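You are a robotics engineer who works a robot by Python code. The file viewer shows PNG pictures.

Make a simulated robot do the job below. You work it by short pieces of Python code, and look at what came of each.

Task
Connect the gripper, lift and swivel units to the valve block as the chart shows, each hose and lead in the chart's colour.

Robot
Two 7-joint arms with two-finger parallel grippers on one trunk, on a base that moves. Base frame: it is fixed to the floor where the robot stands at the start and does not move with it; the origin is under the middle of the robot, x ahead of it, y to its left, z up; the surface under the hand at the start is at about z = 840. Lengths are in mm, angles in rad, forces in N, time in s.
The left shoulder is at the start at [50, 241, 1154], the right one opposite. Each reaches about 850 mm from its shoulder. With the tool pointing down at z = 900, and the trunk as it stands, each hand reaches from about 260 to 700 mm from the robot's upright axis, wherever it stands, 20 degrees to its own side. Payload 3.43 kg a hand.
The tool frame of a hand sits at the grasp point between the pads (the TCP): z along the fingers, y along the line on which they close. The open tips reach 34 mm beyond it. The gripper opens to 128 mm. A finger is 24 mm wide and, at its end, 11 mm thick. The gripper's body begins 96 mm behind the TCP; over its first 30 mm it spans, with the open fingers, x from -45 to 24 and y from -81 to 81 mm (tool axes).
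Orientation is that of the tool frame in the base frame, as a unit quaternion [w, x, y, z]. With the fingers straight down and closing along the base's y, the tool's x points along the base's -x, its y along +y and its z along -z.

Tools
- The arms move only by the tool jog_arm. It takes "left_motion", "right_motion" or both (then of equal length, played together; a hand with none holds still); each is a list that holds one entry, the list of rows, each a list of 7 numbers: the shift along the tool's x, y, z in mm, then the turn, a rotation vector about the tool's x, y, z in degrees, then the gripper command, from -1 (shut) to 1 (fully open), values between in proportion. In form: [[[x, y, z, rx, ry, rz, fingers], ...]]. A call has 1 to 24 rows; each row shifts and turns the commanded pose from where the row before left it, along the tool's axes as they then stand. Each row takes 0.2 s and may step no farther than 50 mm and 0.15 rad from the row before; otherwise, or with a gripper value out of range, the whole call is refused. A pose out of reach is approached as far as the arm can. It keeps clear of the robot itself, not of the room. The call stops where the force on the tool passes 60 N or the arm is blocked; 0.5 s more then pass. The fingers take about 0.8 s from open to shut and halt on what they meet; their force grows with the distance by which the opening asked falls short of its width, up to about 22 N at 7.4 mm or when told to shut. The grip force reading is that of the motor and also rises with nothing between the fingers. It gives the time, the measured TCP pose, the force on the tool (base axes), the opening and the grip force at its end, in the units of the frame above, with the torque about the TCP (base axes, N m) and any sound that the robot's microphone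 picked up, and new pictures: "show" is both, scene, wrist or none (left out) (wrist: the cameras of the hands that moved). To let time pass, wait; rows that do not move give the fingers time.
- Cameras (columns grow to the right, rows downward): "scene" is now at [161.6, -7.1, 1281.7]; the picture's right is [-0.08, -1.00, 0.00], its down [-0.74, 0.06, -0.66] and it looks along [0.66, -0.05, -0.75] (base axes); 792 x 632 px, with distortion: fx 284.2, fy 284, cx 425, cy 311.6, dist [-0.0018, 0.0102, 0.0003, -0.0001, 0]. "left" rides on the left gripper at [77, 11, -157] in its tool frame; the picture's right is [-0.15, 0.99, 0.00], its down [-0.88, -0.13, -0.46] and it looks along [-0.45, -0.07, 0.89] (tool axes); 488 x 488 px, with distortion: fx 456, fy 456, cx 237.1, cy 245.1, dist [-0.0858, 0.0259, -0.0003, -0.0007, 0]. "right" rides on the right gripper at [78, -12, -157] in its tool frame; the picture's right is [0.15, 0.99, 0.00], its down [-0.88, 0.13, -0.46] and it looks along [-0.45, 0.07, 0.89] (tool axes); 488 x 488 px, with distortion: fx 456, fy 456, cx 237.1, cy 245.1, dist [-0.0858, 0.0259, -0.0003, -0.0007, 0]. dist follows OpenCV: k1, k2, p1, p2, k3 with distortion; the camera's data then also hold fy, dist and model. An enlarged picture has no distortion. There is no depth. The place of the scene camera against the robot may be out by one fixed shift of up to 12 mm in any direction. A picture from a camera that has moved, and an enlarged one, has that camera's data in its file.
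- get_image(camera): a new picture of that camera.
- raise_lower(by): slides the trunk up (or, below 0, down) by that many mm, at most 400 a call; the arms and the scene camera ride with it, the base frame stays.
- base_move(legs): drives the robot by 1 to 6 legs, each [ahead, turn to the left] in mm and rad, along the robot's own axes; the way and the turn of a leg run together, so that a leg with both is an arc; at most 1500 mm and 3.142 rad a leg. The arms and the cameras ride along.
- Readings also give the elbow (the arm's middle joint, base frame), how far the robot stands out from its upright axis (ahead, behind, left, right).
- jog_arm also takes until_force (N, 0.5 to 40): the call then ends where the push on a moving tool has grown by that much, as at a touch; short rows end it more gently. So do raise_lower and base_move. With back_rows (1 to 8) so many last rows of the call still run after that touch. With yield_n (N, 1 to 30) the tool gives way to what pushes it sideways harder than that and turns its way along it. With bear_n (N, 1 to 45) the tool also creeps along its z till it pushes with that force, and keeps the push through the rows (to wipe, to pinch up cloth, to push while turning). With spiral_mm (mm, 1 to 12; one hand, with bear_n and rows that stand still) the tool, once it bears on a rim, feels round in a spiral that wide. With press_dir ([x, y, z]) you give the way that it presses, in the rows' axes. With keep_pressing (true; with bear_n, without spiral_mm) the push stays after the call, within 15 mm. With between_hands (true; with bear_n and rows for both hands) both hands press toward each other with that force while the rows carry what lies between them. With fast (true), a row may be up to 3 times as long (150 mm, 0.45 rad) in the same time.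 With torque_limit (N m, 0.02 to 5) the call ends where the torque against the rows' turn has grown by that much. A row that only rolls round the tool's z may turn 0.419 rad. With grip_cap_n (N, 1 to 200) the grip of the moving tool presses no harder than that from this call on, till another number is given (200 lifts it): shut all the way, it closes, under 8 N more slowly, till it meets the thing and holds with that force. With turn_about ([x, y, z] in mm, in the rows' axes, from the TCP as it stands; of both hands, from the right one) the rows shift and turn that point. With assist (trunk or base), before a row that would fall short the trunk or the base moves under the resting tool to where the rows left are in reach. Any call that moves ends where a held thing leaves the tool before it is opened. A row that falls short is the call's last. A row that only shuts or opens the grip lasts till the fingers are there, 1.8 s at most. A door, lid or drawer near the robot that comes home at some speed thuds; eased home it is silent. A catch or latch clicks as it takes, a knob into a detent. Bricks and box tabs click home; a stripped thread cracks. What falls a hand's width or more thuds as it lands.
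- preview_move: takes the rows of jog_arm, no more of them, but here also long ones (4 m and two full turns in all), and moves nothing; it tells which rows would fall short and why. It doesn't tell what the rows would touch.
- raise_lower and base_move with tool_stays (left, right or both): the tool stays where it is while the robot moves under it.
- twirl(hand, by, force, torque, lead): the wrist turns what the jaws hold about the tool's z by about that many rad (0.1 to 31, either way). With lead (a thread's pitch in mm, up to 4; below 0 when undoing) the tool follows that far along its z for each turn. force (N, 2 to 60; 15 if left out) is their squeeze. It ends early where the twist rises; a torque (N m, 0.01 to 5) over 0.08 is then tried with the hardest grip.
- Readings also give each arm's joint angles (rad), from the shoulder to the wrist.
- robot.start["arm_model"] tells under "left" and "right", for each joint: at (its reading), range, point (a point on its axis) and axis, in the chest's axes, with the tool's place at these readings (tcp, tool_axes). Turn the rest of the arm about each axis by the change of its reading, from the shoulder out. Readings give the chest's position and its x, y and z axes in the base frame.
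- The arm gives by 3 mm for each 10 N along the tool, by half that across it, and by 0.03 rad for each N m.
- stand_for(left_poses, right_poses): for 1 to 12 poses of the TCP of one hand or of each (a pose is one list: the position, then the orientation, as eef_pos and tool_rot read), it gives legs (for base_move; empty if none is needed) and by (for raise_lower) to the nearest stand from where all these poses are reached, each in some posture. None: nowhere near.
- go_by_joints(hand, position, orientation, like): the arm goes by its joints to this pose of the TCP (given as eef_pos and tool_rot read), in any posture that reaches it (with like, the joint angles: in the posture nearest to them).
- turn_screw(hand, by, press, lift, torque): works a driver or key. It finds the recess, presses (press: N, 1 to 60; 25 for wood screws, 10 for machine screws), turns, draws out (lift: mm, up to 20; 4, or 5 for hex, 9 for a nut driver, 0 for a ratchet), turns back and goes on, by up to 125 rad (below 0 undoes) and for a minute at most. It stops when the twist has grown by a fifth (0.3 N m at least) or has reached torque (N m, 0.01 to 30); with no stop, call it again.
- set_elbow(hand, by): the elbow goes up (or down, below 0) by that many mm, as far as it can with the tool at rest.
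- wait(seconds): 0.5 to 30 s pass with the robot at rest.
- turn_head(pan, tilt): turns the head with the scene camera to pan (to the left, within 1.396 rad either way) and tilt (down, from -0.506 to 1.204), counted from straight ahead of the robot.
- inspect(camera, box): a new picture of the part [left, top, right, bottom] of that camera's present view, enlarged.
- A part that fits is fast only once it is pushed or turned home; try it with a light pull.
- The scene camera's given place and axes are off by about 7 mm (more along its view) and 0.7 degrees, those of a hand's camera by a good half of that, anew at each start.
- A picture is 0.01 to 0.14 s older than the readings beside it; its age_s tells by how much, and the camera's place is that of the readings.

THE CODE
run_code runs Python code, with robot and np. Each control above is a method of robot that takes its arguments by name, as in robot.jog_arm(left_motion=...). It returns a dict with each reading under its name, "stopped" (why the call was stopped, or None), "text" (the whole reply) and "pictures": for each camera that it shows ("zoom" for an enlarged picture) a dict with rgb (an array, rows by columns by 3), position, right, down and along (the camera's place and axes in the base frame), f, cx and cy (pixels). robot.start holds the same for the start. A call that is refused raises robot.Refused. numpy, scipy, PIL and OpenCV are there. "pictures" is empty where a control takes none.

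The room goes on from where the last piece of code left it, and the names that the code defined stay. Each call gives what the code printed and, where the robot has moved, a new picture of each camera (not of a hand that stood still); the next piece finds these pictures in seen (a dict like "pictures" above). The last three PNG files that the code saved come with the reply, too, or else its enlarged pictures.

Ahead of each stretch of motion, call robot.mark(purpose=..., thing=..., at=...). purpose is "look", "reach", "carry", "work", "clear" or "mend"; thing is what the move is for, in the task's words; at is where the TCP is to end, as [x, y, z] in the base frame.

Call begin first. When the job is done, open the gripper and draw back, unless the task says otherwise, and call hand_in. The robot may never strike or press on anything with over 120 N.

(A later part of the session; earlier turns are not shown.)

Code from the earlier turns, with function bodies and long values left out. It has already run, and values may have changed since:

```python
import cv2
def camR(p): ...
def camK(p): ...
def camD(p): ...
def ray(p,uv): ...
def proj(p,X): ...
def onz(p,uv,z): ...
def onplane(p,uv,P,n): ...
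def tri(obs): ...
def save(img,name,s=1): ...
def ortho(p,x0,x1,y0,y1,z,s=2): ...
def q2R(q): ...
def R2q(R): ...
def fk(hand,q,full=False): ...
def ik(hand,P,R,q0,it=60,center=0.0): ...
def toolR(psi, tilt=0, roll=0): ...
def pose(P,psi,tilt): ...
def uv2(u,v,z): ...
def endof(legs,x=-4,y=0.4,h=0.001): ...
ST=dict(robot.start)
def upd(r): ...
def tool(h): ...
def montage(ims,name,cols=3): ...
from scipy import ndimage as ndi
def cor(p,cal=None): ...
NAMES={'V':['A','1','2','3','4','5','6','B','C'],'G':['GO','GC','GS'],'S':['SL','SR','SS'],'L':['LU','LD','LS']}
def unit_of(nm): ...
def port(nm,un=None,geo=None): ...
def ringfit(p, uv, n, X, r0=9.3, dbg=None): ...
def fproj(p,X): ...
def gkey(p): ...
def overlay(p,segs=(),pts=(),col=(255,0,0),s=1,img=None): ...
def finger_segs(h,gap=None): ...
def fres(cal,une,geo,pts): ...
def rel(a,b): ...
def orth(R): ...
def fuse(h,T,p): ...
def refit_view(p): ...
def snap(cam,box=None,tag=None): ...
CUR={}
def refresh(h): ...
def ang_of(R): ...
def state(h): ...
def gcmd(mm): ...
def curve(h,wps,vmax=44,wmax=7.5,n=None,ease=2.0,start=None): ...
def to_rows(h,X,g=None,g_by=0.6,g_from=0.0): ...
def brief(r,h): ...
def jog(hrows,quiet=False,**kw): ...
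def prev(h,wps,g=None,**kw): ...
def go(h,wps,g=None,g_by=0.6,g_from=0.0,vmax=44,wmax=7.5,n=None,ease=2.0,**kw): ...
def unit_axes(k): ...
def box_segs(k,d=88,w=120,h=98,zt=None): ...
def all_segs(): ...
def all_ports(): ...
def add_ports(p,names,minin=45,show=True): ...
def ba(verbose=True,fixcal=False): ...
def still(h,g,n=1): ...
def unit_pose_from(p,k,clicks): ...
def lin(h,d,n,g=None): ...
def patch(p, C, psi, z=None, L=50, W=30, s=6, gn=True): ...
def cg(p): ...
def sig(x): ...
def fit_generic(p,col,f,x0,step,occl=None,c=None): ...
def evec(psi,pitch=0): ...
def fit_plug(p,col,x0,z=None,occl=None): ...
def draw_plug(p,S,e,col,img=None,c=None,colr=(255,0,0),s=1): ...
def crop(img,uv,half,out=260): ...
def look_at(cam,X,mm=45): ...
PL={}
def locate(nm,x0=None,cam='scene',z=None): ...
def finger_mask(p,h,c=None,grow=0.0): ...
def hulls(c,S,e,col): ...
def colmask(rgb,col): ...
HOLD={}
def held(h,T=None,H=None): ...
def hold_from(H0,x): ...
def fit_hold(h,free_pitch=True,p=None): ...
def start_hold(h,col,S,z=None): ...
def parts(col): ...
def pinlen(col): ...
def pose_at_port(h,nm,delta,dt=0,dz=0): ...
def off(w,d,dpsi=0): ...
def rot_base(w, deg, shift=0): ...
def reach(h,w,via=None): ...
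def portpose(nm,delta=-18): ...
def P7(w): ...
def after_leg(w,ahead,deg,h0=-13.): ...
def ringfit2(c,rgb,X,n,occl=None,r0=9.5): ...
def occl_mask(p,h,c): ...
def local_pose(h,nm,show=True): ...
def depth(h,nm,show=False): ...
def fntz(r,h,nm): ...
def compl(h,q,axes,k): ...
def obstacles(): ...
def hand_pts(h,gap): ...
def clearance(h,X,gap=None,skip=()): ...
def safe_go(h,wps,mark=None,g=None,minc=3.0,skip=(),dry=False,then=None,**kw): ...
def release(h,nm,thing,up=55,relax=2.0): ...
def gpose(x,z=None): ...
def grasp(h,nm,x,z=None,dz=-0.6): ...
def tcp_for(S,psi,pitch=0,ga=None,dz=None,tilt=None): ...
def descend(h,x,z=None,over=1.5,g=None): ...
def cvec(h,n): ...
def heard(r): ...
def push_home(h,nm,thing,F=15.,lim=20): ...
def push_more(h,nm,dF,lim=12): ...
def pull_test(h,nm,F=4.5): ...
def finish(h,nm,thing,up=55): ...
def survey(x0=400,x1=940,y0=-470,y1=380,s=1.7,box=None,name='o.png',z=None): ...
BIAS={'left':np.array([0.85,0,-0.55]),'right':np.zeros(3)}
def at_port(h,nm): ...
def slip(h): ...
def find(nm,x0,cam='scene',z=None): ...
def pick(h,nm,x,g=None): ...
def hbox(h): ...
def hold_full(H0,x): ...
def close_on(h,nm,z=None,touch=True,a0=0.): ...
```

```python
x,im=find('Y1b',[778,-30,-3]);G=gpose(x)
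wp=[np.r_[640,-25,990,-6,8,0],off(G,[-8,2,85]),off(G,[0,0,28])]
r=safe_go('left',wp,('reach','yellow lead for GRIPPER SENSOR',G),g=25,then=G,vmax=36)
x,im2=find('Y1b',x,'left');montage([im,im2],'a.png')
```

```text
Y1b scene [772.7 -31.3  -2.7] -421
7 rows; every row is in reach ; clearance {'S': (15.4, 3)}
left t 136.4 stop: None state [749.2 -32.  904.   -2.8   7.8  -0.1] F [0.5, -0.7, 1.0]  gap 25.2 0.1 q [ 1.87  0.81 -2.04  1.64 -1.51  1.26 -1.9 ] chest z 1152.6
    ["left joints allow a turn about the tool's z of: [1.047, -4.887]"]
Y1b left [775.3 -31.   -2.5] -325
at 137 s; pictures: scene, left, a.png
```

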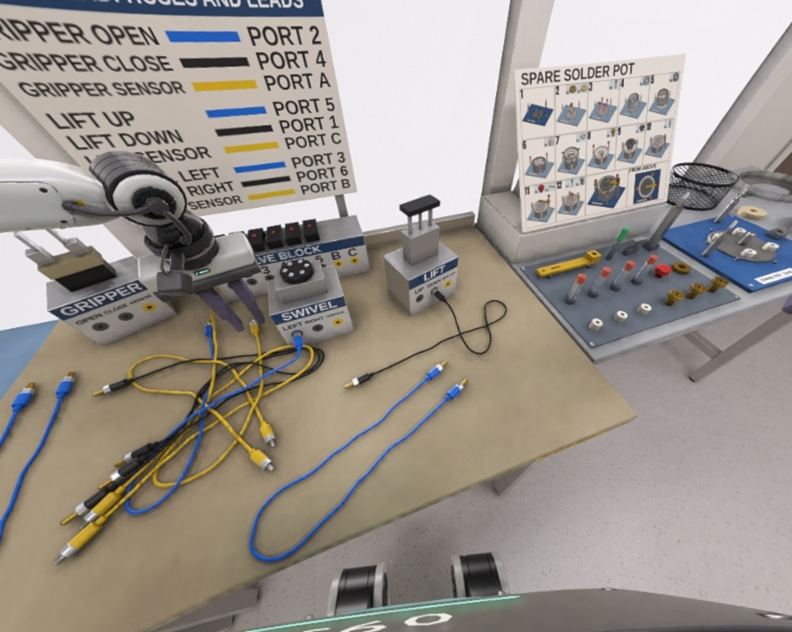

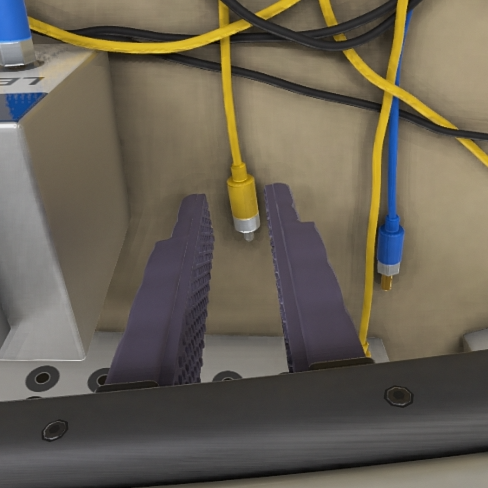

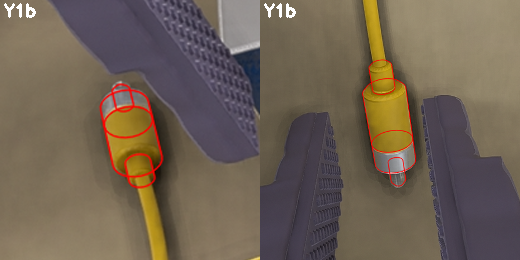

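```python
im0=pick('left','Y1b',x);save(im0,'b.png')
T=pose_at_port('left','GS',6);n=port('GS')[1];st=state('left')
wp=[off(st,[14,0,52]),np.r_[795,35,938,15,T[4],0],off(T,-n*32+[0,-6,12],5),T]
r=safe_go('left',wp,('carry','yellow lead to GRIPPER SENSOR'),vmax=14,then=off(T,n*22),until_force=7)
if not r['stopped']: err=at_port('left','GS')
else: p,s=slip('left');print(s);save(p['rgb'],'a.png')
```

```text
left t 141.2 stop: None state [753.5 -28.4 875.1  -2.8   7.8   0.1] F [-1.0, 0.9, 4.8] [-1.32, 1.54, 4.41] gap 25.3 0.0 q [ 1.81  0.8  -2.06  1.62 -1.54  1.21 -1.91] chest z 1153.4
    ["left joints allow a turn about the tool's z of: [1.047, -4.887]"]
 off [-0.3  1.6  0.7 -0.3 -0.2  0.1]
left t 142.6 stop: None state [753.8 -28.8 875.5  -2.7   8.1  -0.1] F [-1.1, 2.0, 4.5] [-1.15, 1.61, 5.21] gap 12.5 22.5 q [ 1.81  0.81 -2.06  1.62 -1.55  1.21 -1.9 ] chest z 1153.4
    ["left joints allow a turn about the tool's z of: [1.047, -4.887]"]
hold S [-17.9   0.1  31.3] x [0.6  0.06 0.  ]
17 rows; every row is in reach ; clearance {'G': (6.0, 17), 'Sup': (21.4, 1), 'Gup': (28.2, 17), 'S': (29.4, 1), 'plugA': (29.5, 10)}
left t 152.1 stop: None state [853.9 113.4 905.6   8.8   8.1  -0.1] F [0.3, -1.0, -0.7]  gap 12.4 22.0 q [ 1.84  1.   -2.06  1.3  -1.47  1.28 -2.22] chest z 1155.1
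    ["left joints allow a turn about the tool's z of: [0.698, -5.236]"]
rings [('GO', [0.85, 0.41], 120), ('GC', [0.85, 0.53], 89), ('GS', [0.59, 0.5], 60)] corr ntz [ 0.37 -0.55 -0.86] cost 1.3 
 tip-port (n,t,z) [-6.62 -0.8  -2.84] axis t,z deg [0.16 0.02]
 slip [(-0.33, -0.11, 0.88), (1.22, -0.22, 0.73)] err [-5.77 -0.8  -3.39]
at 153 s; pictures: scene, left, b.png, a.png
```

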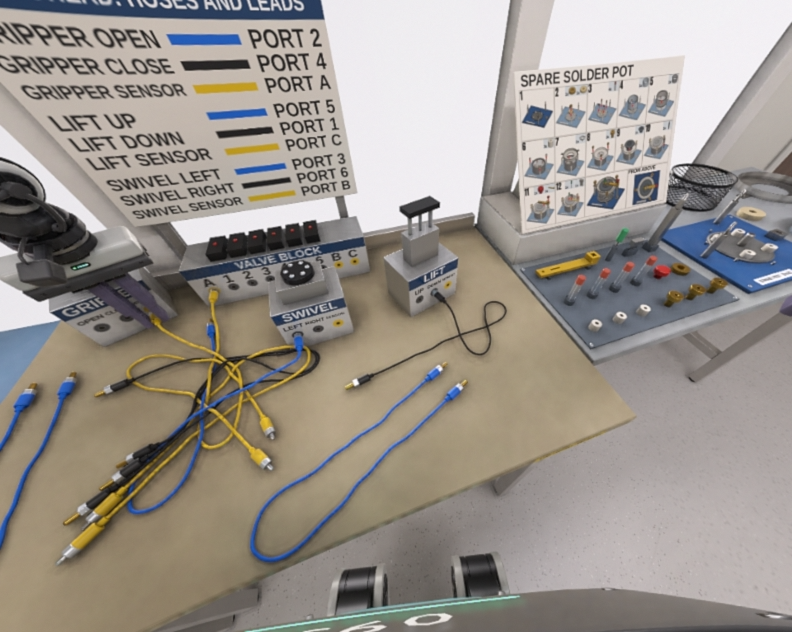

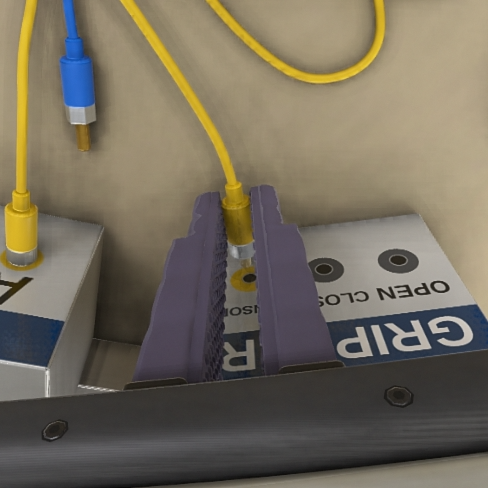

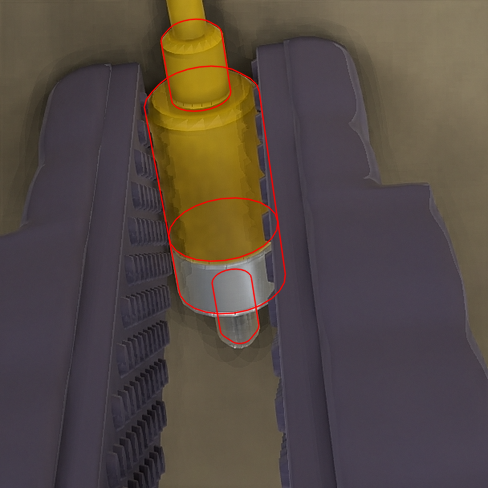

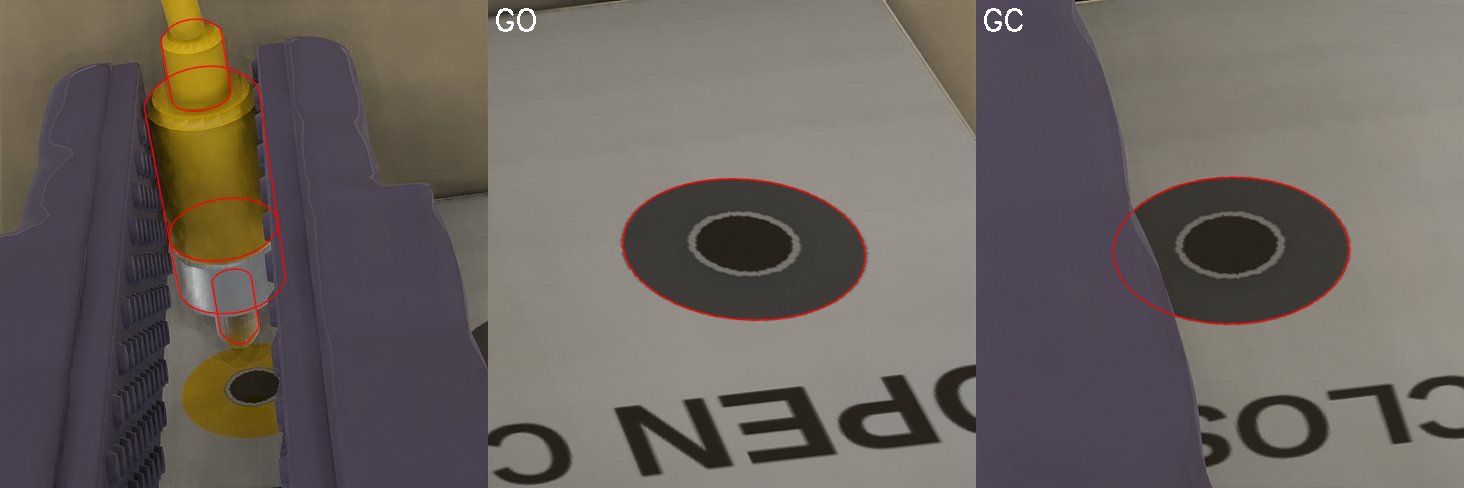

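```python
def push_home(h,nm,thing,F=13.5,lim=21):
    X,n=port(nm);t=np.array([-n[1],n[0],0]);H=HOLD[h];err=H['err'];L=-err[0]+pinlen(H['col'])-0.3;c=cvec(h,n)
    robot.mark(purpose='work',thing=thing,at=[float(v) for v in state(h)[:3]+n*L])
    d1=max(0.,min(2.0,-err[0]-4));k=int(np.ceil((L-d1)/3.6));corr=-err[1]*t-[0,0,err[2]];m=2 if np.linalg.norm(corr)>2 else 1
    rows=lin(h,corr+n*d1,m)+lin(h,n*(L-d1),k)+lin(h,c*F,3)+still(h,0,2)
    r=jog({h:rows},until_force=lim,show='none');H['F']=fntz(r,h,nm);H['snap']=bool(heard(r));H['Fcmd']=F
    H['depth']=depth(h,nm);p,s=slip(h);print(' F ntz',H['F'],'tip',H['depth'].round(2),'slip',s);H['img']=p['rgb'];return r
def pull_test(h,nm,F=4.5):
    n=port(nm)[1];H=HOLD[h];c=cvec(h,n)*0.85
    r=jog({h:lin(h,c*(H['F'][0]-F),3)+still(h,0,2)},show='none');H['Fp']=fntz(r,h,nm);d=depth(h,nm);p,s=slip(h)
    ok=H['Fp'][0]>1.8 and d[0]>H['depth'][0]-1.0
    print(' pull F ntz',H['Fp'],'tip',d.round(2),'slip',s,'HOLDS' if ok else 'CHECK');H['img2']=p['rgb'];H['relax']=float(H['Fp'][0]*(c@n));return ok
r=push_home('left','GS','yellow lead into GRIPPER SENSOR');save(HOLD['left']['img'],'a.png')
if HOLD['left']['snap']:
    r=finish('left','GS','yellow lead in GRIPPER SENSOR',up=60)
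    survey(400,940,-250,380,2)
```

```text
left t 155.3 stop: None state [868.7 116.3 909.5   8.5   6.7  -0. ] F [-17.0, -4.2, -1.0] [-17.52, -4.01, -0.73] gap 12.4 22.0 q [ 1.81  0.95 -2.03  1.17 -1.42  1.31 -2.31] chest z 1156.5
    ["left joints allow a turn about the tool's z of: [0.698, -5.411]", 'heard: snap']
 F ntz [-17.9  -1.4  -0.7] tip [7.51 0.06 1.34] slip [(-0.33, 0.0, 0.87), (1.22, -0.56, 0.78)]
left t 157.3 stop: None state [868.1 117.2 908.6   8.8   8.4  -0.1] F [2.7, -0.3, -2.1] [2.3, -0.06, -1.08] gap 12.4 21.7 q [ 1.83  0.97 -2.04  1.23 -1.46  1.28 -2.27] chest z 1157.0
    ["left joints allow a turn about the tool's z of: [0.698, -5.236]"]
 pull F ntz [ 2.3 -0.4 -1.1] tip [7.82 0.15 1.12] slip [(-0.33, 0.0, 0.87), (1.22, -0.56, 0.77)] HOLDS
left t 159.3 stop: None state [857.2 115.8 969.8   8.8   8.3   0.1] F [-0.7, -0.1, 1.2]  gap 26.2 0.0 q [ 1.98  0.98 -2.06  1.27 -1.43  1.41 -2.26] chest z 1153.3
    ["left joints allow a turn about the tool's z of: [0.698, -5.236]"]
at 159 s; pictures: scene, left, a.png, o.png
```

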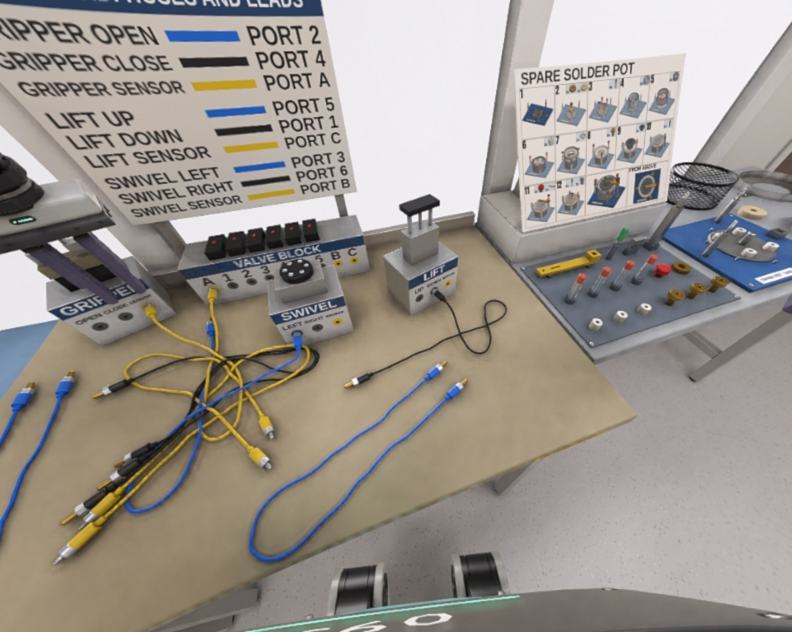

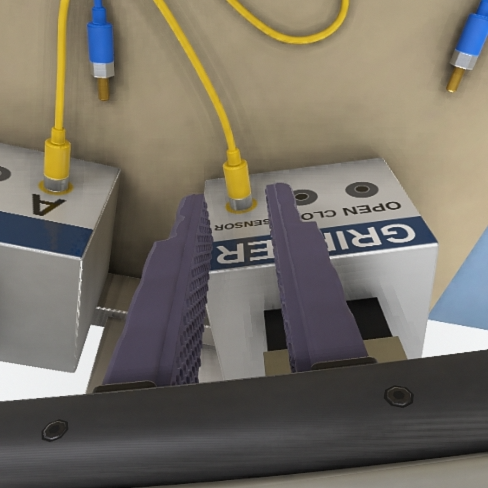

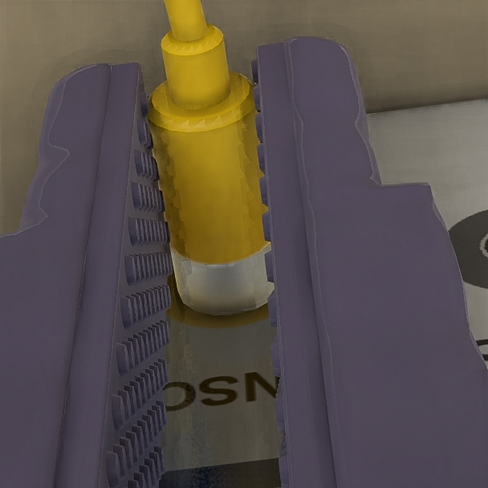

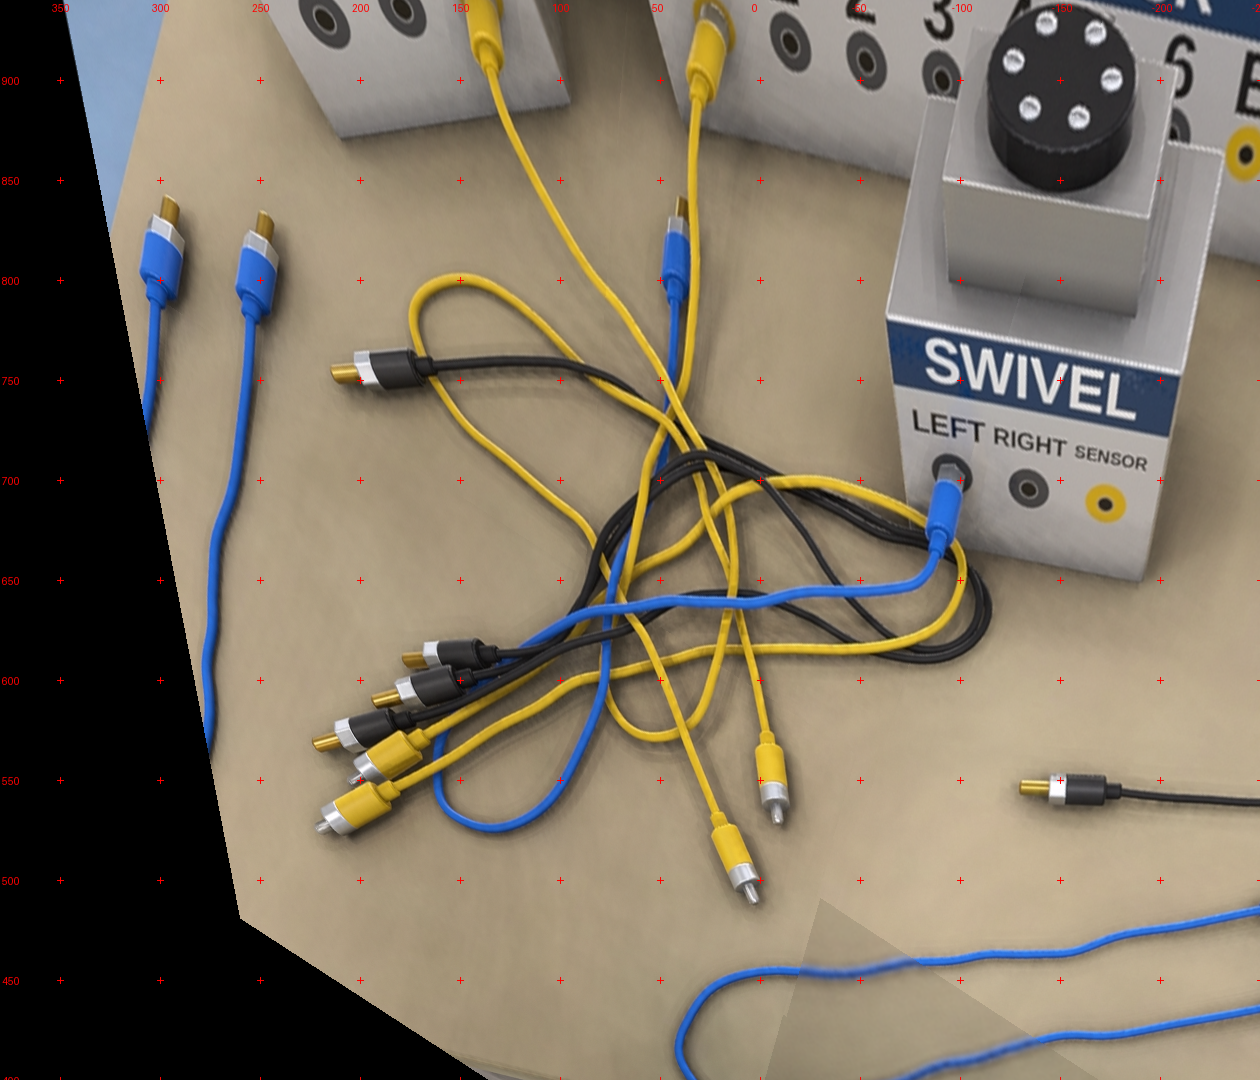

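```python
BIAS['left']=np.array([1.0,0,-0.8])
x,im=find('B2b',[823,41,-3]);x2,im2=find('B2b',x,'left')
ph=snap('left',[20,0,200,180]);ps=snap('scene',[150,280,282,385]);ch,cs=cg(ph),cg(ps)
mh=colmask(ph['rgb'],'Y')[0];ms=colmask(ps['rgb'],'Y')[0]
def strand3d(views,masks,C,e,ts=np.arange(-40,25,0.5),zs=np.arange(842,890,0.5)):
    t=np.array([-e[1],e[0],0]);Tg,Zg=np.meshgrid(ts,zs);P=np.r_[C[:2],0]+Tg[...,None]*t+Zg[...,None]*np.array([0,0,1.]);S=1
    for c,m in zip(views,masks):
        w=proj(c,P.reshape(-1,3));S=S*ndi.map_coordinates(cv2.GaussianBlur(m,(0,0),3),[w[:,1],w[:,0]],order=1).reshape(Tg.shape)
    j=np.unravel_index(S.argmax(),S.shape);return Tg[j],Zg[j],round(float(S[j]),2)
for a in(0,-6,-17,-29): print(a,strand3d([ch,cs],[mh,ms],np.r_[x2[:2],0]+evec(x2[2])*a,evec(x2[2]),ts=np.arange(-40,0,0.5)))
montage([im,im2],'a.png');save(ph['rgb'],'b.png');save(ps['rgb'],'c.png')
```

```text
B2b scene [820.3  38.2  -7.5] -556
B2b left [822.7  40.3  -4.7] -581
0 (np.float64(-16.5), np.float64(872.5), 0.99)
-6 (np.float64(-16.0), np.float64(870.0), 0.98)
-17 (np.float64(-16.0), np.float64(867.5), 0.99)
-29 (np.float64(-16.0), np.float64(860.5), 0.98)
at 159 s; pictures: a.png, b.png, c.png
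```

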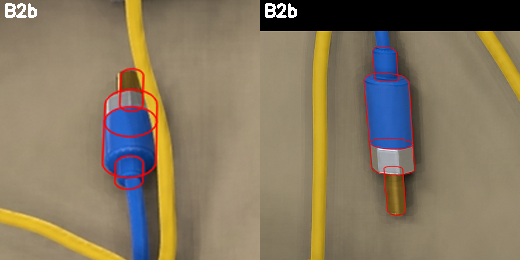

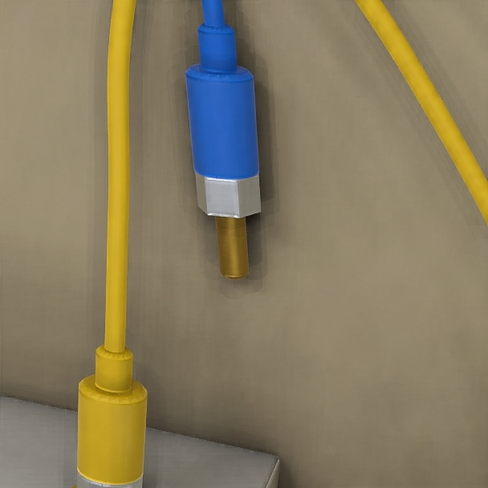

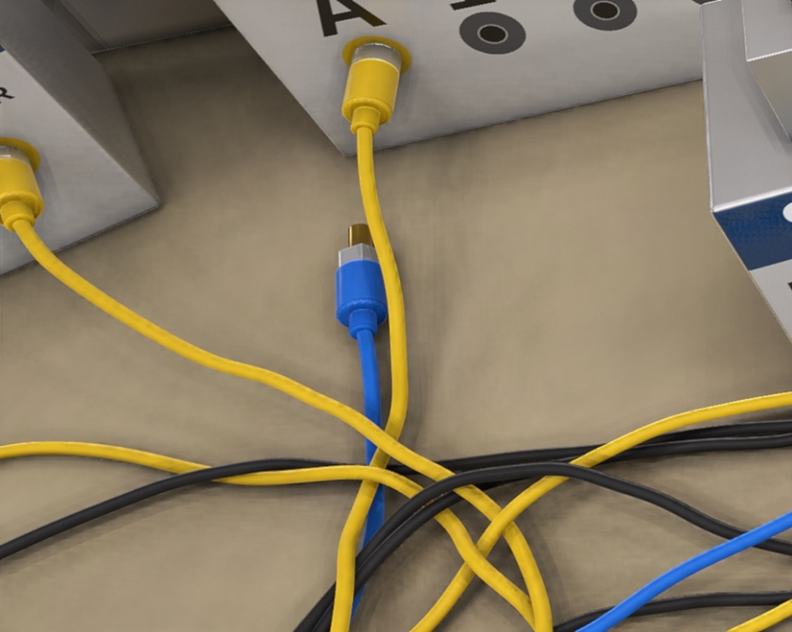

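```python
PL['B2b']=x2;G=gpose(x2);tt=evec(x2[2]+90)
wp=[off(G,tt*12+[8,0,95]),off(G,tt*10+[0,0,50]),off(G,tt*10+[0,0,28])]
r=safe_go('left',wp,('reach','blue hose for port 3',G),g=21,then=G,vmax=30)
x,im2=find('B2b',x2,'left');save(im2,'a.png');P,R=CUR['left'];print(R.T@(np.r_[x[:2],847.5]-P))
```

```text
6 rows; every row is in reach ; clearance {'G': (20.7, 1), 'plugA': (27.7, 5), 'Gup': (29.4, 1)}
left t 161.0 stop: None state [803.   50.9 901.6  -4.7   7.8  -0.3] F [-0.3, 0.5, -0.3]  gap 21.4 0.0 q [ 1.89  0.97 -2.08  1.52 -1.49  1.25 -2.21] chest z 1153.0
    ["left joints allow a turn about the tool's z of: [0.698, -5.236]"]
B2b left [821.9  39.7  -4.8] -343
[-12.196  -9.354  56.345]
at 161 s; pictures: scene, left, a.png
```

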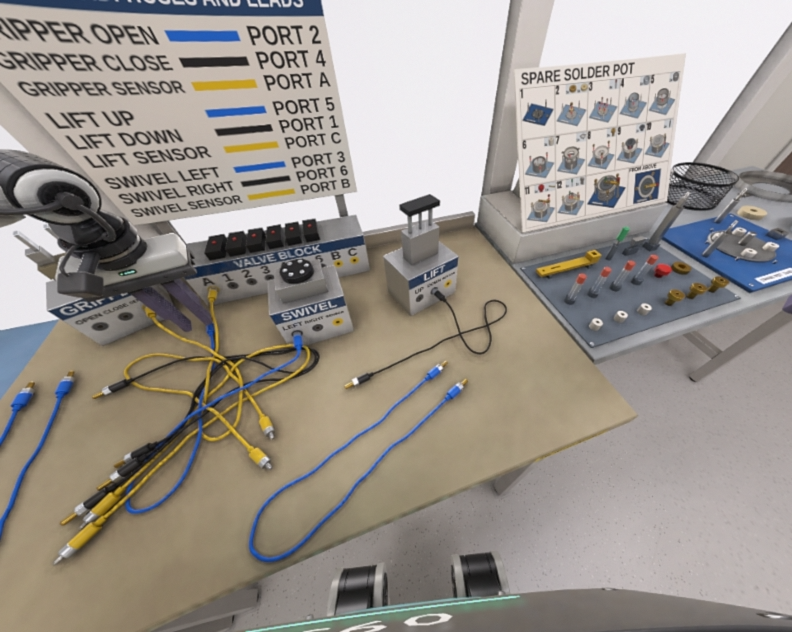

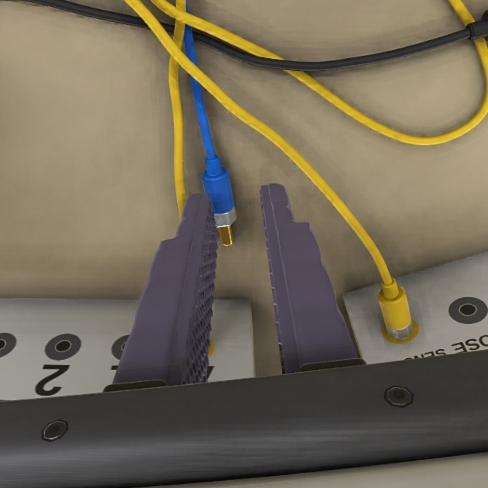

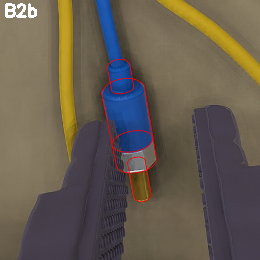

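```python
G=gpose(x);tt=evec(x[2]+90)
X=np.array([off(G,tt*10+[0,0,21]),off(G,tt*9.5+[0,0,15.5]),off(G,tt*5+[0,0,14.5]),off(G,tt*1+[0,0,12]),off(G,[0,0,6]),off(G,[0,0,1]),off(G,[0,0,-1.5])])
r=jog({'left':to_rows('left',X)+still('left',21,2)},show='none',until_force=9);print(state('left')-G)
p=snap('left',[160,130,330,300]);save(p['rgb'],'a.png')
```

```text
left t 163.0 stop: None state [800.   43.6 875.8  -4.6   8.1   0.2] F [0.1, 0.1, 1.0] [0.05, 0.57, 1.18] gap 21.7 0.1 q [ 1.83  0.94 -2.09  1.52 -1.52  1.2  -2.17] chest z 1153.0
    ["left joints allow a turn about the tool's z of: [0.698, -5.236]"]
[-0.474  2.1   -0.114  0.114  0.139  0.18 ]
at 163 s; pictures: scene, left, a.png
```

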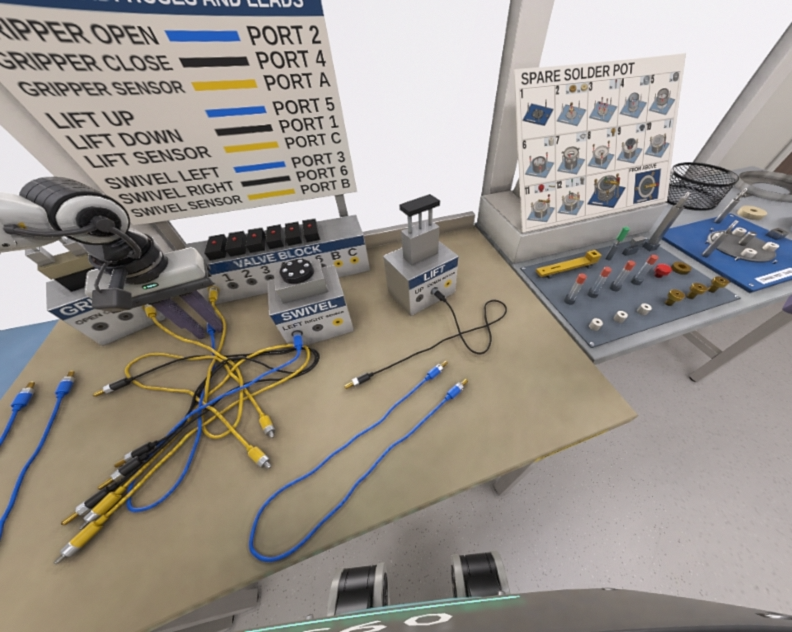

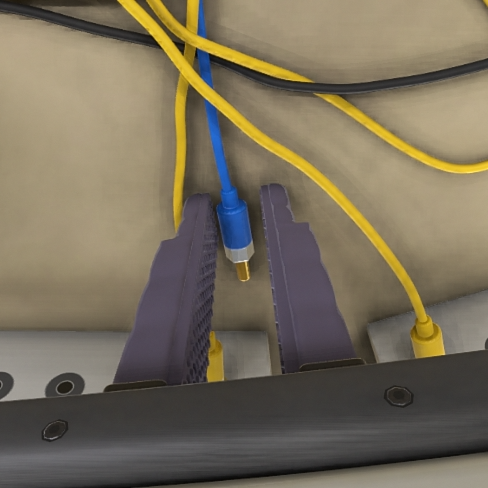

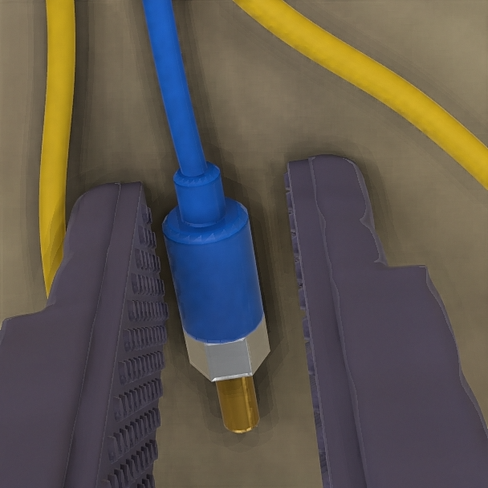

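```python
im0=close_on('left','B2b');save(im0,'b.png')
def carry(h,nm,wp,thing,vmax=14,uf=7,**kw):
    n=port(nm)[1]
    r=safe_go(h,wp,('carry',thing),vmax=vmax,then=off(wp[-1],n*(10+pinlen(HOLD[h]['col']))),**(dict(until_force=uf) if uf else {}),**kw)
    if not r['stopped']: at_port(h,nm)
    else: p,s=slip(h);print(s);save(p['rgb'],'a.png')
    return r
def target(h,nm,delta=6):
    T=pose_at_port(h,nm,delta,dz=0.8+0.4*max(0,ST[h+'_force'][2]));T[3]+=360*round((-10-T[3])/360);return T,port(nm)[1],state(h)
T,n,st=target('left','3')
wp=[off(st,[2,2,58]),np.r_[803,-25,934,-22,T[4],0],off(T,-n*8+[0,0,10],-3),T]
r=carry('left','3',wp,'blue hose to port 3')
```

```text
left t 166.3 stop: None state [800.3  43.  876.2  -4.7   8.1   0.2] F [0.6, 0.6, -0.3] [0.3, 0.2, 0.8] gap 12.0 21.2 q [ 1.83  0.94 -2.09  1.53 -1.52  1.2  -2.17] chest z 1153.0
    ["left joints allow a turn about the tool's z of: [0.698, -5.236]"]
hold S [-20.    0.   31.6] x [2.67 0.05 0.  ]
14 rows; every row is in reach ; clearance {'V': (6.0, 14), 'plugA': (7.8, 4), 'S': (18.5, 13), 'Sdisc': (24.1, 13)}
left t 173.7 stop: None state [808.5 -84.2 907.8 -14.2   7.9  -0.1] F [-0.7, 0.7, -0.1]  gap 12.0 22.2 q [ 1.78  0.6  -1.98  1.25 -1.42  1.26 -2.28] chest z 1155.6
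    ["left joints allow a turn about the tool's z of: [0.698, -5.411]"]
rings [('1', [0.3, 0.5], 120), ('2', [0.43, 0.4], 87), ('3', [0.34, 0.3], 45), ('5', [0.23, 0.14], 120), ('6', [0.26, -0.03], 120)] corr ntz [ 0.06 -0.26 -0.33] cost 1.0 
 tip-port (n,t,z) [-6.43 -1.9  -0.17] axis t,z deg [-0.31 -0.26]
 slip [(0.22, 0.0, 0.85), (-0.11, 0.0, 0.98)] err [-5.43 -1.9  -0.97]
at 175 s; pictures: scene, left, b.png, a.png
```

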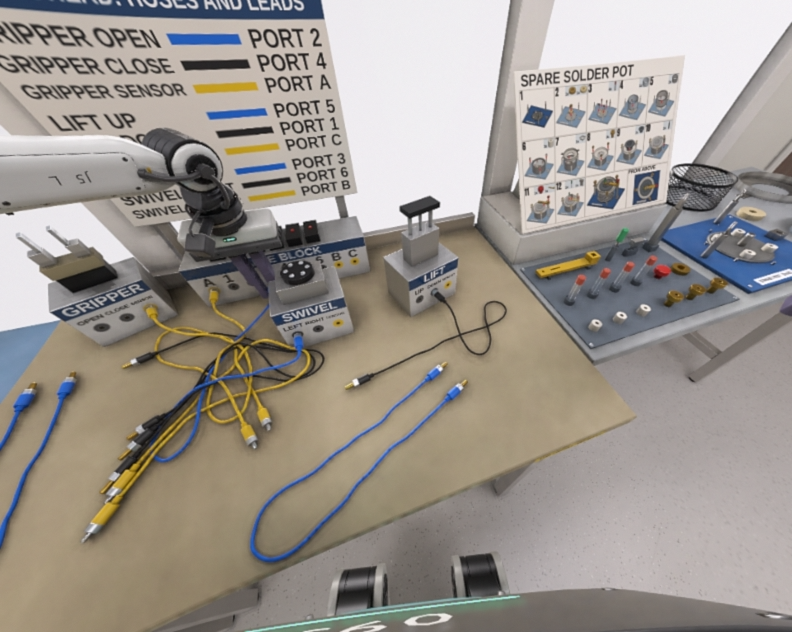

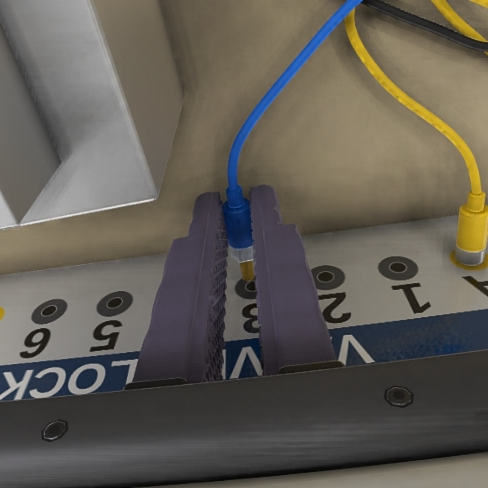

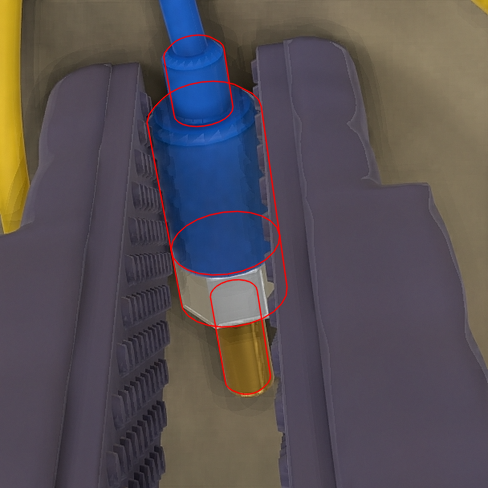

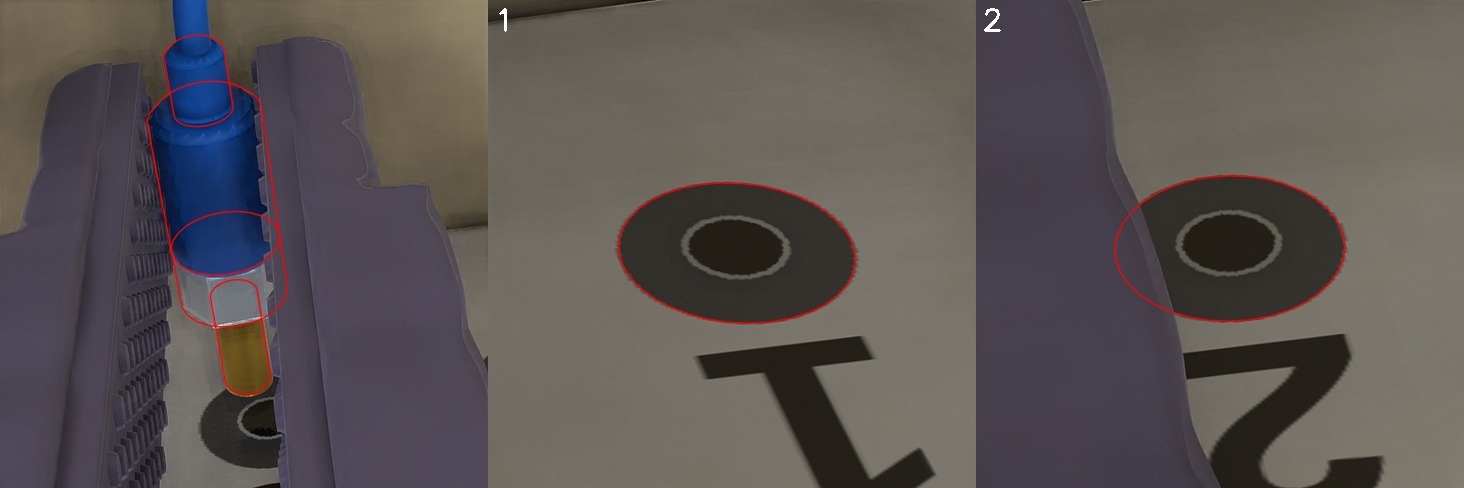

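```python
def seat(h,nm,what,up=60,F=13.5):
    r=push_home(h,nm,what+' into '+LBL[nm],F=F);save(HOLD[h]['img'],'a.png')
    if not HOLD[h]['snap']: print('NO SNAP');return False
    finish(h,nm,what+' in '+LBL[nm],up=up);return True
LBL={**{k:'port '+k for k in NAMES['V']},'GO':'GRIPPER OPEN','GC':'GRIPPER CLOSE','GS':'GRIPPER SENSOR','SL':'SWIVEL LEFT','SR':'SWIVEL RIGHT','SS':'SWIVEL SENSOR','LU':'LIFT UP','LD':'LIFT DOWN','LS':'LIFT SENSOR'}
if seat('left','3','blue hose',up=75): survey(450,900,-200,330,2.4)
```

```text
left t 177.7 stop: None state [828.1 -86.4 910.5 -14.3   6.5  -0.2] F [-17.6, 3.9, -0.1] [-16.44, 3.81, -0.36] gap 11.9 22.8 q [ 1.74  0.54 -1.95  1.07 -1.38  1.3  -2.4 ] chest z 1155.2
    ["left joints allow a turn about the tool's z of: [0.524, -5.411]", 'heard: snap']
 F ntz [-16.9  -0.2  -0.4] tip [13.58  0.06  0.59] slip [(0.11, 0.0, 0.95), (0.67, -0.33, 0.79)]
left t 178.8 stop: None state [828.  -86.7 908.4 -14.2   8.1  -0.2] F [2.2, -2.1, -0.5] [1.92, -1.8, -1.26] gap 11.9 21.8 q [ 1.75  0.56 -1.96  1.13 -1.4   1.27 -2.36] chest z 1155.1
    ["left joints allow a turn about the tool's z of: [0.524, -5.411]"]
 pull F ntz [ 2.3 -1.3 -1.3] tip [13.66  0.07  0.65] slip [(0.11, 0.0, 0.94), (0.44, -0.22, 0.79)] HOLDS
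left t 181.4 stop: None state [817.  -83.9 982.6 -14.    7.9  -0.3] F [0.3, -0.1, 0.3]  gap 27.5 0.1 q [ 1.9   0.58 -1.95  1.18 -1.34  1.4  -2.35] chest z 1152.8
    ["left joints allow a turn about the tool's z of: [0.524, -5.411]"]
at 182 s; pictures: scene, left, a.png, o.png
```

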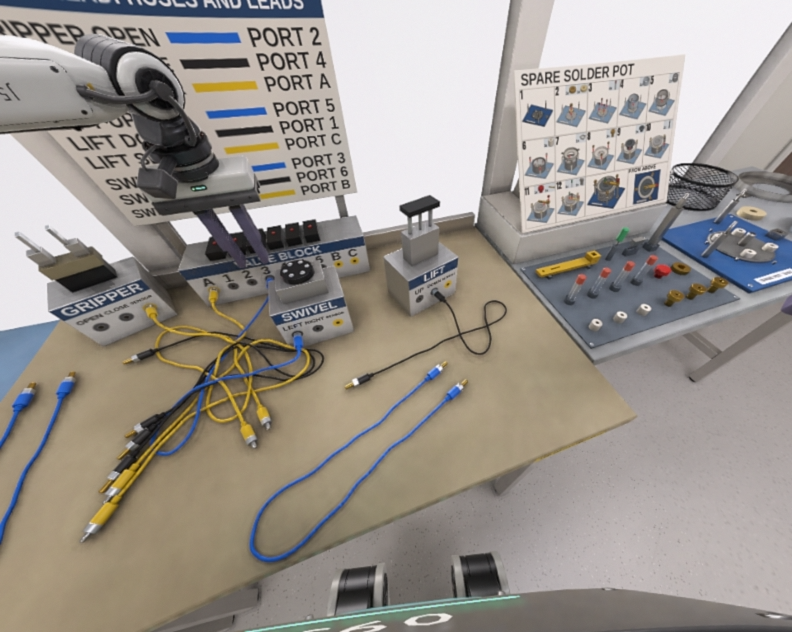

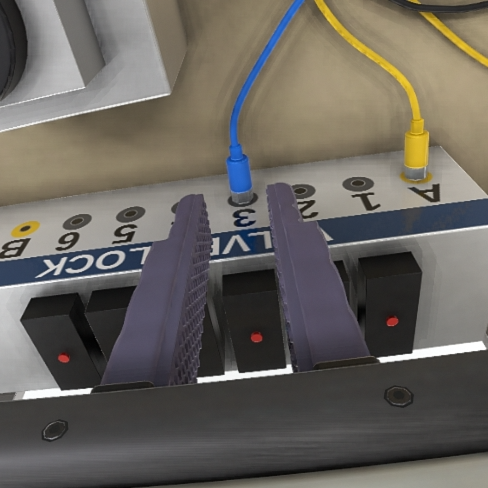

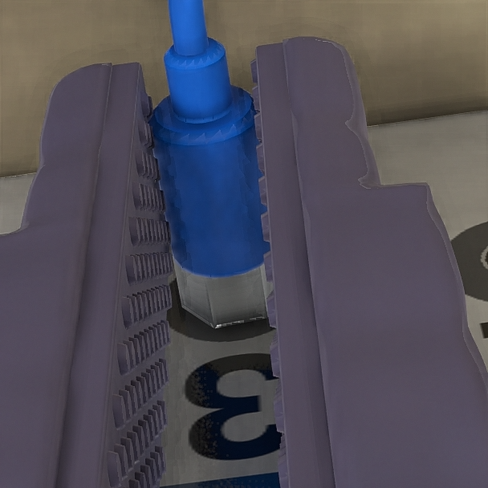

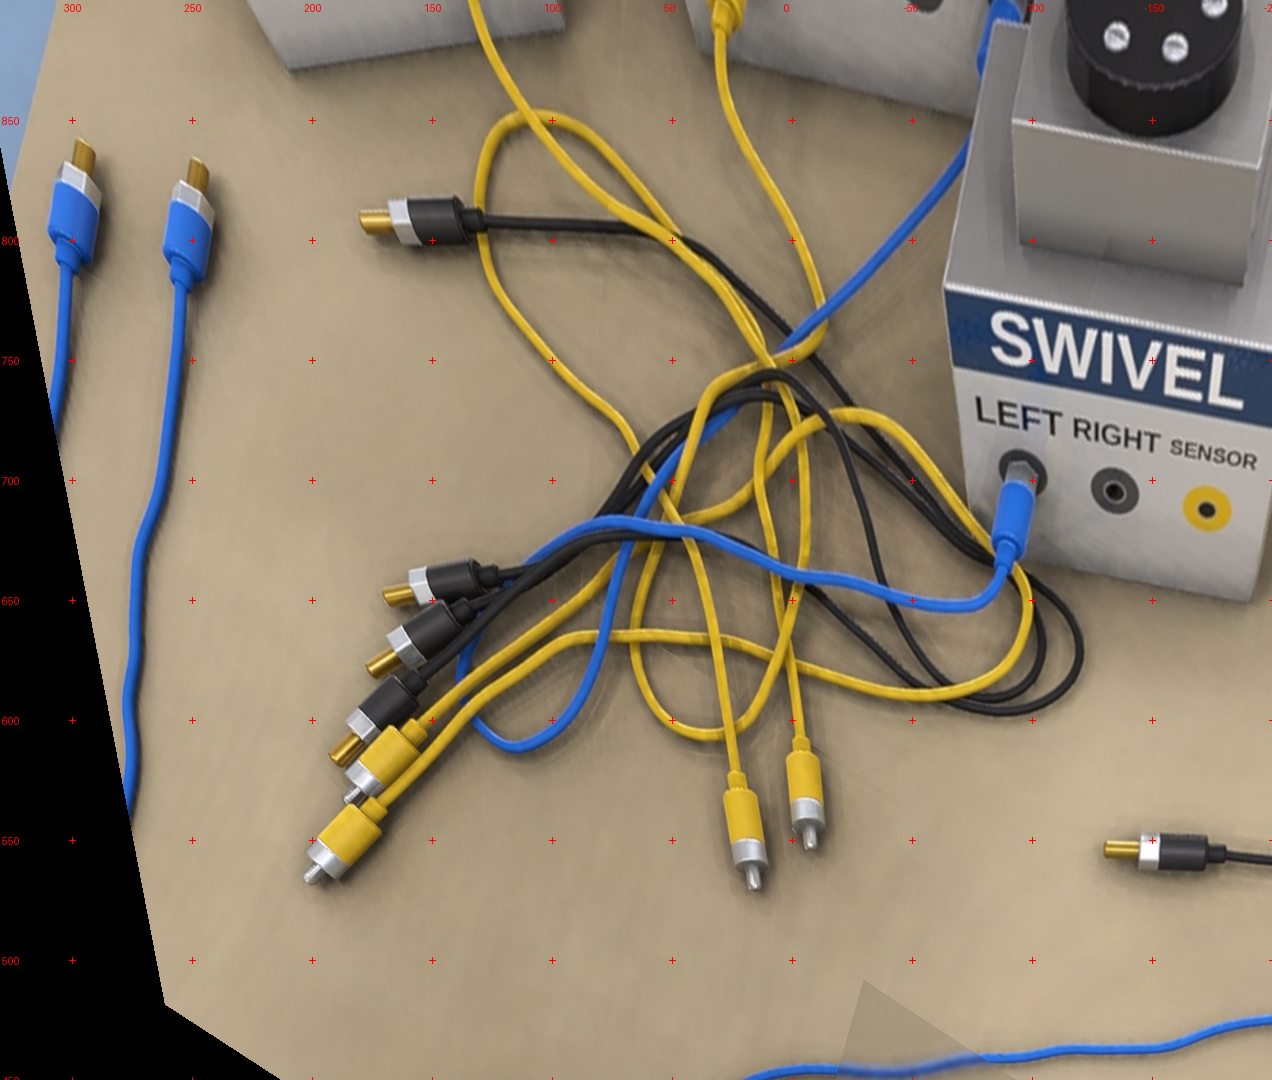

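```python
def pull_test(h,nm,F=5.5):
    n=port(nm)[1];H=HOLD[h];c=cvec(h,n)*0.9
    r=jog({h:lin(h,c*(H['F'][0]-F),3)+still(h,0,2)},show='none');H['Fp']=fntz(r,h,nm);d=depth(h,nm);p,s=slip(h)
    ok=H['Fp'][0]>1.8 and d[0]>H['depth'][0]-1.0
    print(' pull F ntz',H['Fp'],'tip',d.round(2),'slip',s,'HOLDS' if ok else 'CHECK');H['img2']=p['rgb'];H['relax']=float(H['Fp'][0]*(c@n));return ok
x,im=find('K2a',[805,167,90]);G=gpose(x)
wp=[np.r_[790,20,1000,30,8,0],off(G,[-3,-8,100]),off(G,[0,0,28])]
r=safe_go('left',wp,('reach','black hose for GRIPPER CLOSE',G),g=25,then=G,vmax=36)
x,im2=find('K2a',x,'left');montage([im,im2],'a.png')
```

```text
K2a scene [803.5 162.1  91.7] -657
16 rows; every row is in reach ; clearance {'V': (24.2, 1), 'plugGS': (28.5, 16)}
left t 185.4 stop: None state [805.8 138.7 904.4  91.5   8.3  -0.2] F [0.4, 0.6, -1.1]  gap 25.6 0.1 q [ 1.92  1.01 -2.15  1.39 -1.44  1.44 -0.74] chest z 1152.3
    ["left joints allow a turn about the tool's z of: [2.269, -3.665]"]
K2a left [806.6 161.9  91. ] -288
at 185 s; pictures: scene, left, a.png
```

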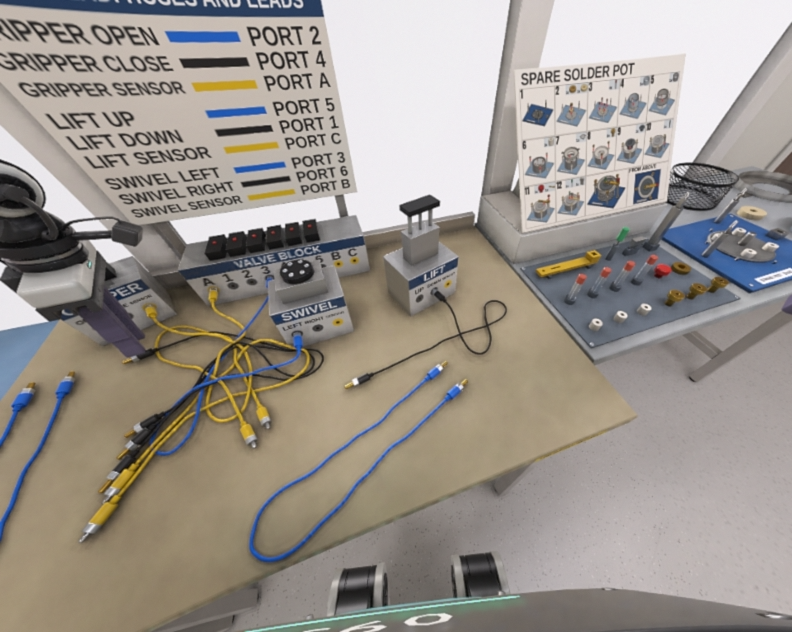

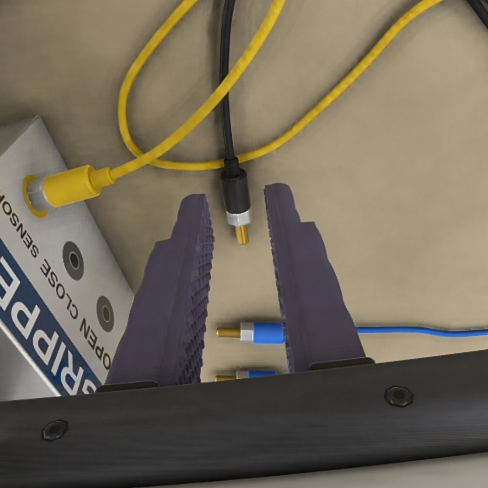

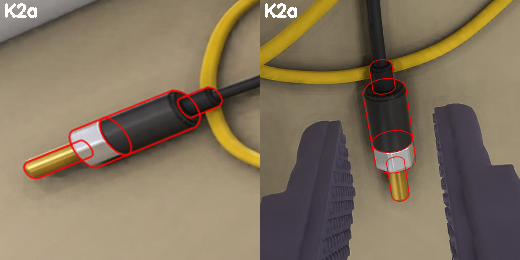

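```python
xx=np.r_[x[:2]+evec(x[2])[:2]*1.5,x[2]]
im0=pick('left','K2a',xx,g=23);save(im0,'b.png')
T,n,st=target('left','GC')
wp=[off(st,[0,3,36]),np.r_[815,150,920,35,T[4],0],off(T,-n*14+[0,0,4],2),T]
r=carry('left','GC',wp,'black hose to GRIPPER CLOSE',vmax=12,uf=None,wmax=6)
```

```text
left t 187.2 stop: None state [807.6 142.2 874.6  91.    7.9   0.2] F [0.8, 0.3, 0.8] [-0.06, 0.42, 0.2] gap 23.3 0.1 q [ 1.86  1.01 -2.15  1.37 -1.44  1.38 -0.76] chest z 1152.3
    ["left joints allow a turn about the tool's z of: [2.269, -3.665]"]
 off [ 0.6  0.3  0.2 -0.  -0.1  0.2]
left t 188.1 stop: None state [807.5 142.2 874.6  91.    7.9   0.1] F [0.0, 0.5, 1.9] [-0.15, 0.7, 2.7] gap 23.3 0.0 q [ 1.86  1.01 -2.15  1.37 -1.44  1.37 -0.76] chest z 1152.3
    ["left joints allow a turn about the tool's z of: [2.269, -3.665]"]
left t 189.0 stop: None state [808.  142.3 875.6  91.    7.8  -0.1] F [0.4, 0.2, 4.6] [0.97, 0.9, 3.57] gap 12.4 22.0 q [ 1.86  1.01 -2.15  1.37 -1.44  1.37 -0.75] chest z 1152.3
    ["left joints allow a turn about the tool's z of: [2.269, -3.665]"]
hold S [-16.7   0.1  31. ] x [-0.62  0.06  0.  ]
17 rows; every row is in reach ; clearance {'G': (6.0, 17), 'plugGS': (10.9, 17)}
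left t 193.7 stop: None state [842.4 149.6 908.1   8.9   7.7   0.2] F [-0.3, 0.0, -0.4]  gap 12.5 22.2 q [ 1.87  1.1  -2.05  1.37 -1.5   1.31 -2.25] chest z 1155.7
    ["left joints allow a turn about the tool's z of: [0.698, -5.236]"]
rings [('GO', [0.96, -1.41], 74), ('GC', [0.32, -1.54], 52)] corr ntz [ 1.5  -0.43 -0.63] cost 2.2 
 tip-port (n,t,z) [-6.98  0.94 -0.06] axis t,z deg [ 0.33 -0.13]
 slip [(-0.11, -0.11, 0.8), (-0.11, 0.0, 0.96)] err [-5.98  0.94 -0.86]
at 194 s; pictures: scene, left, b.png, a.png
```

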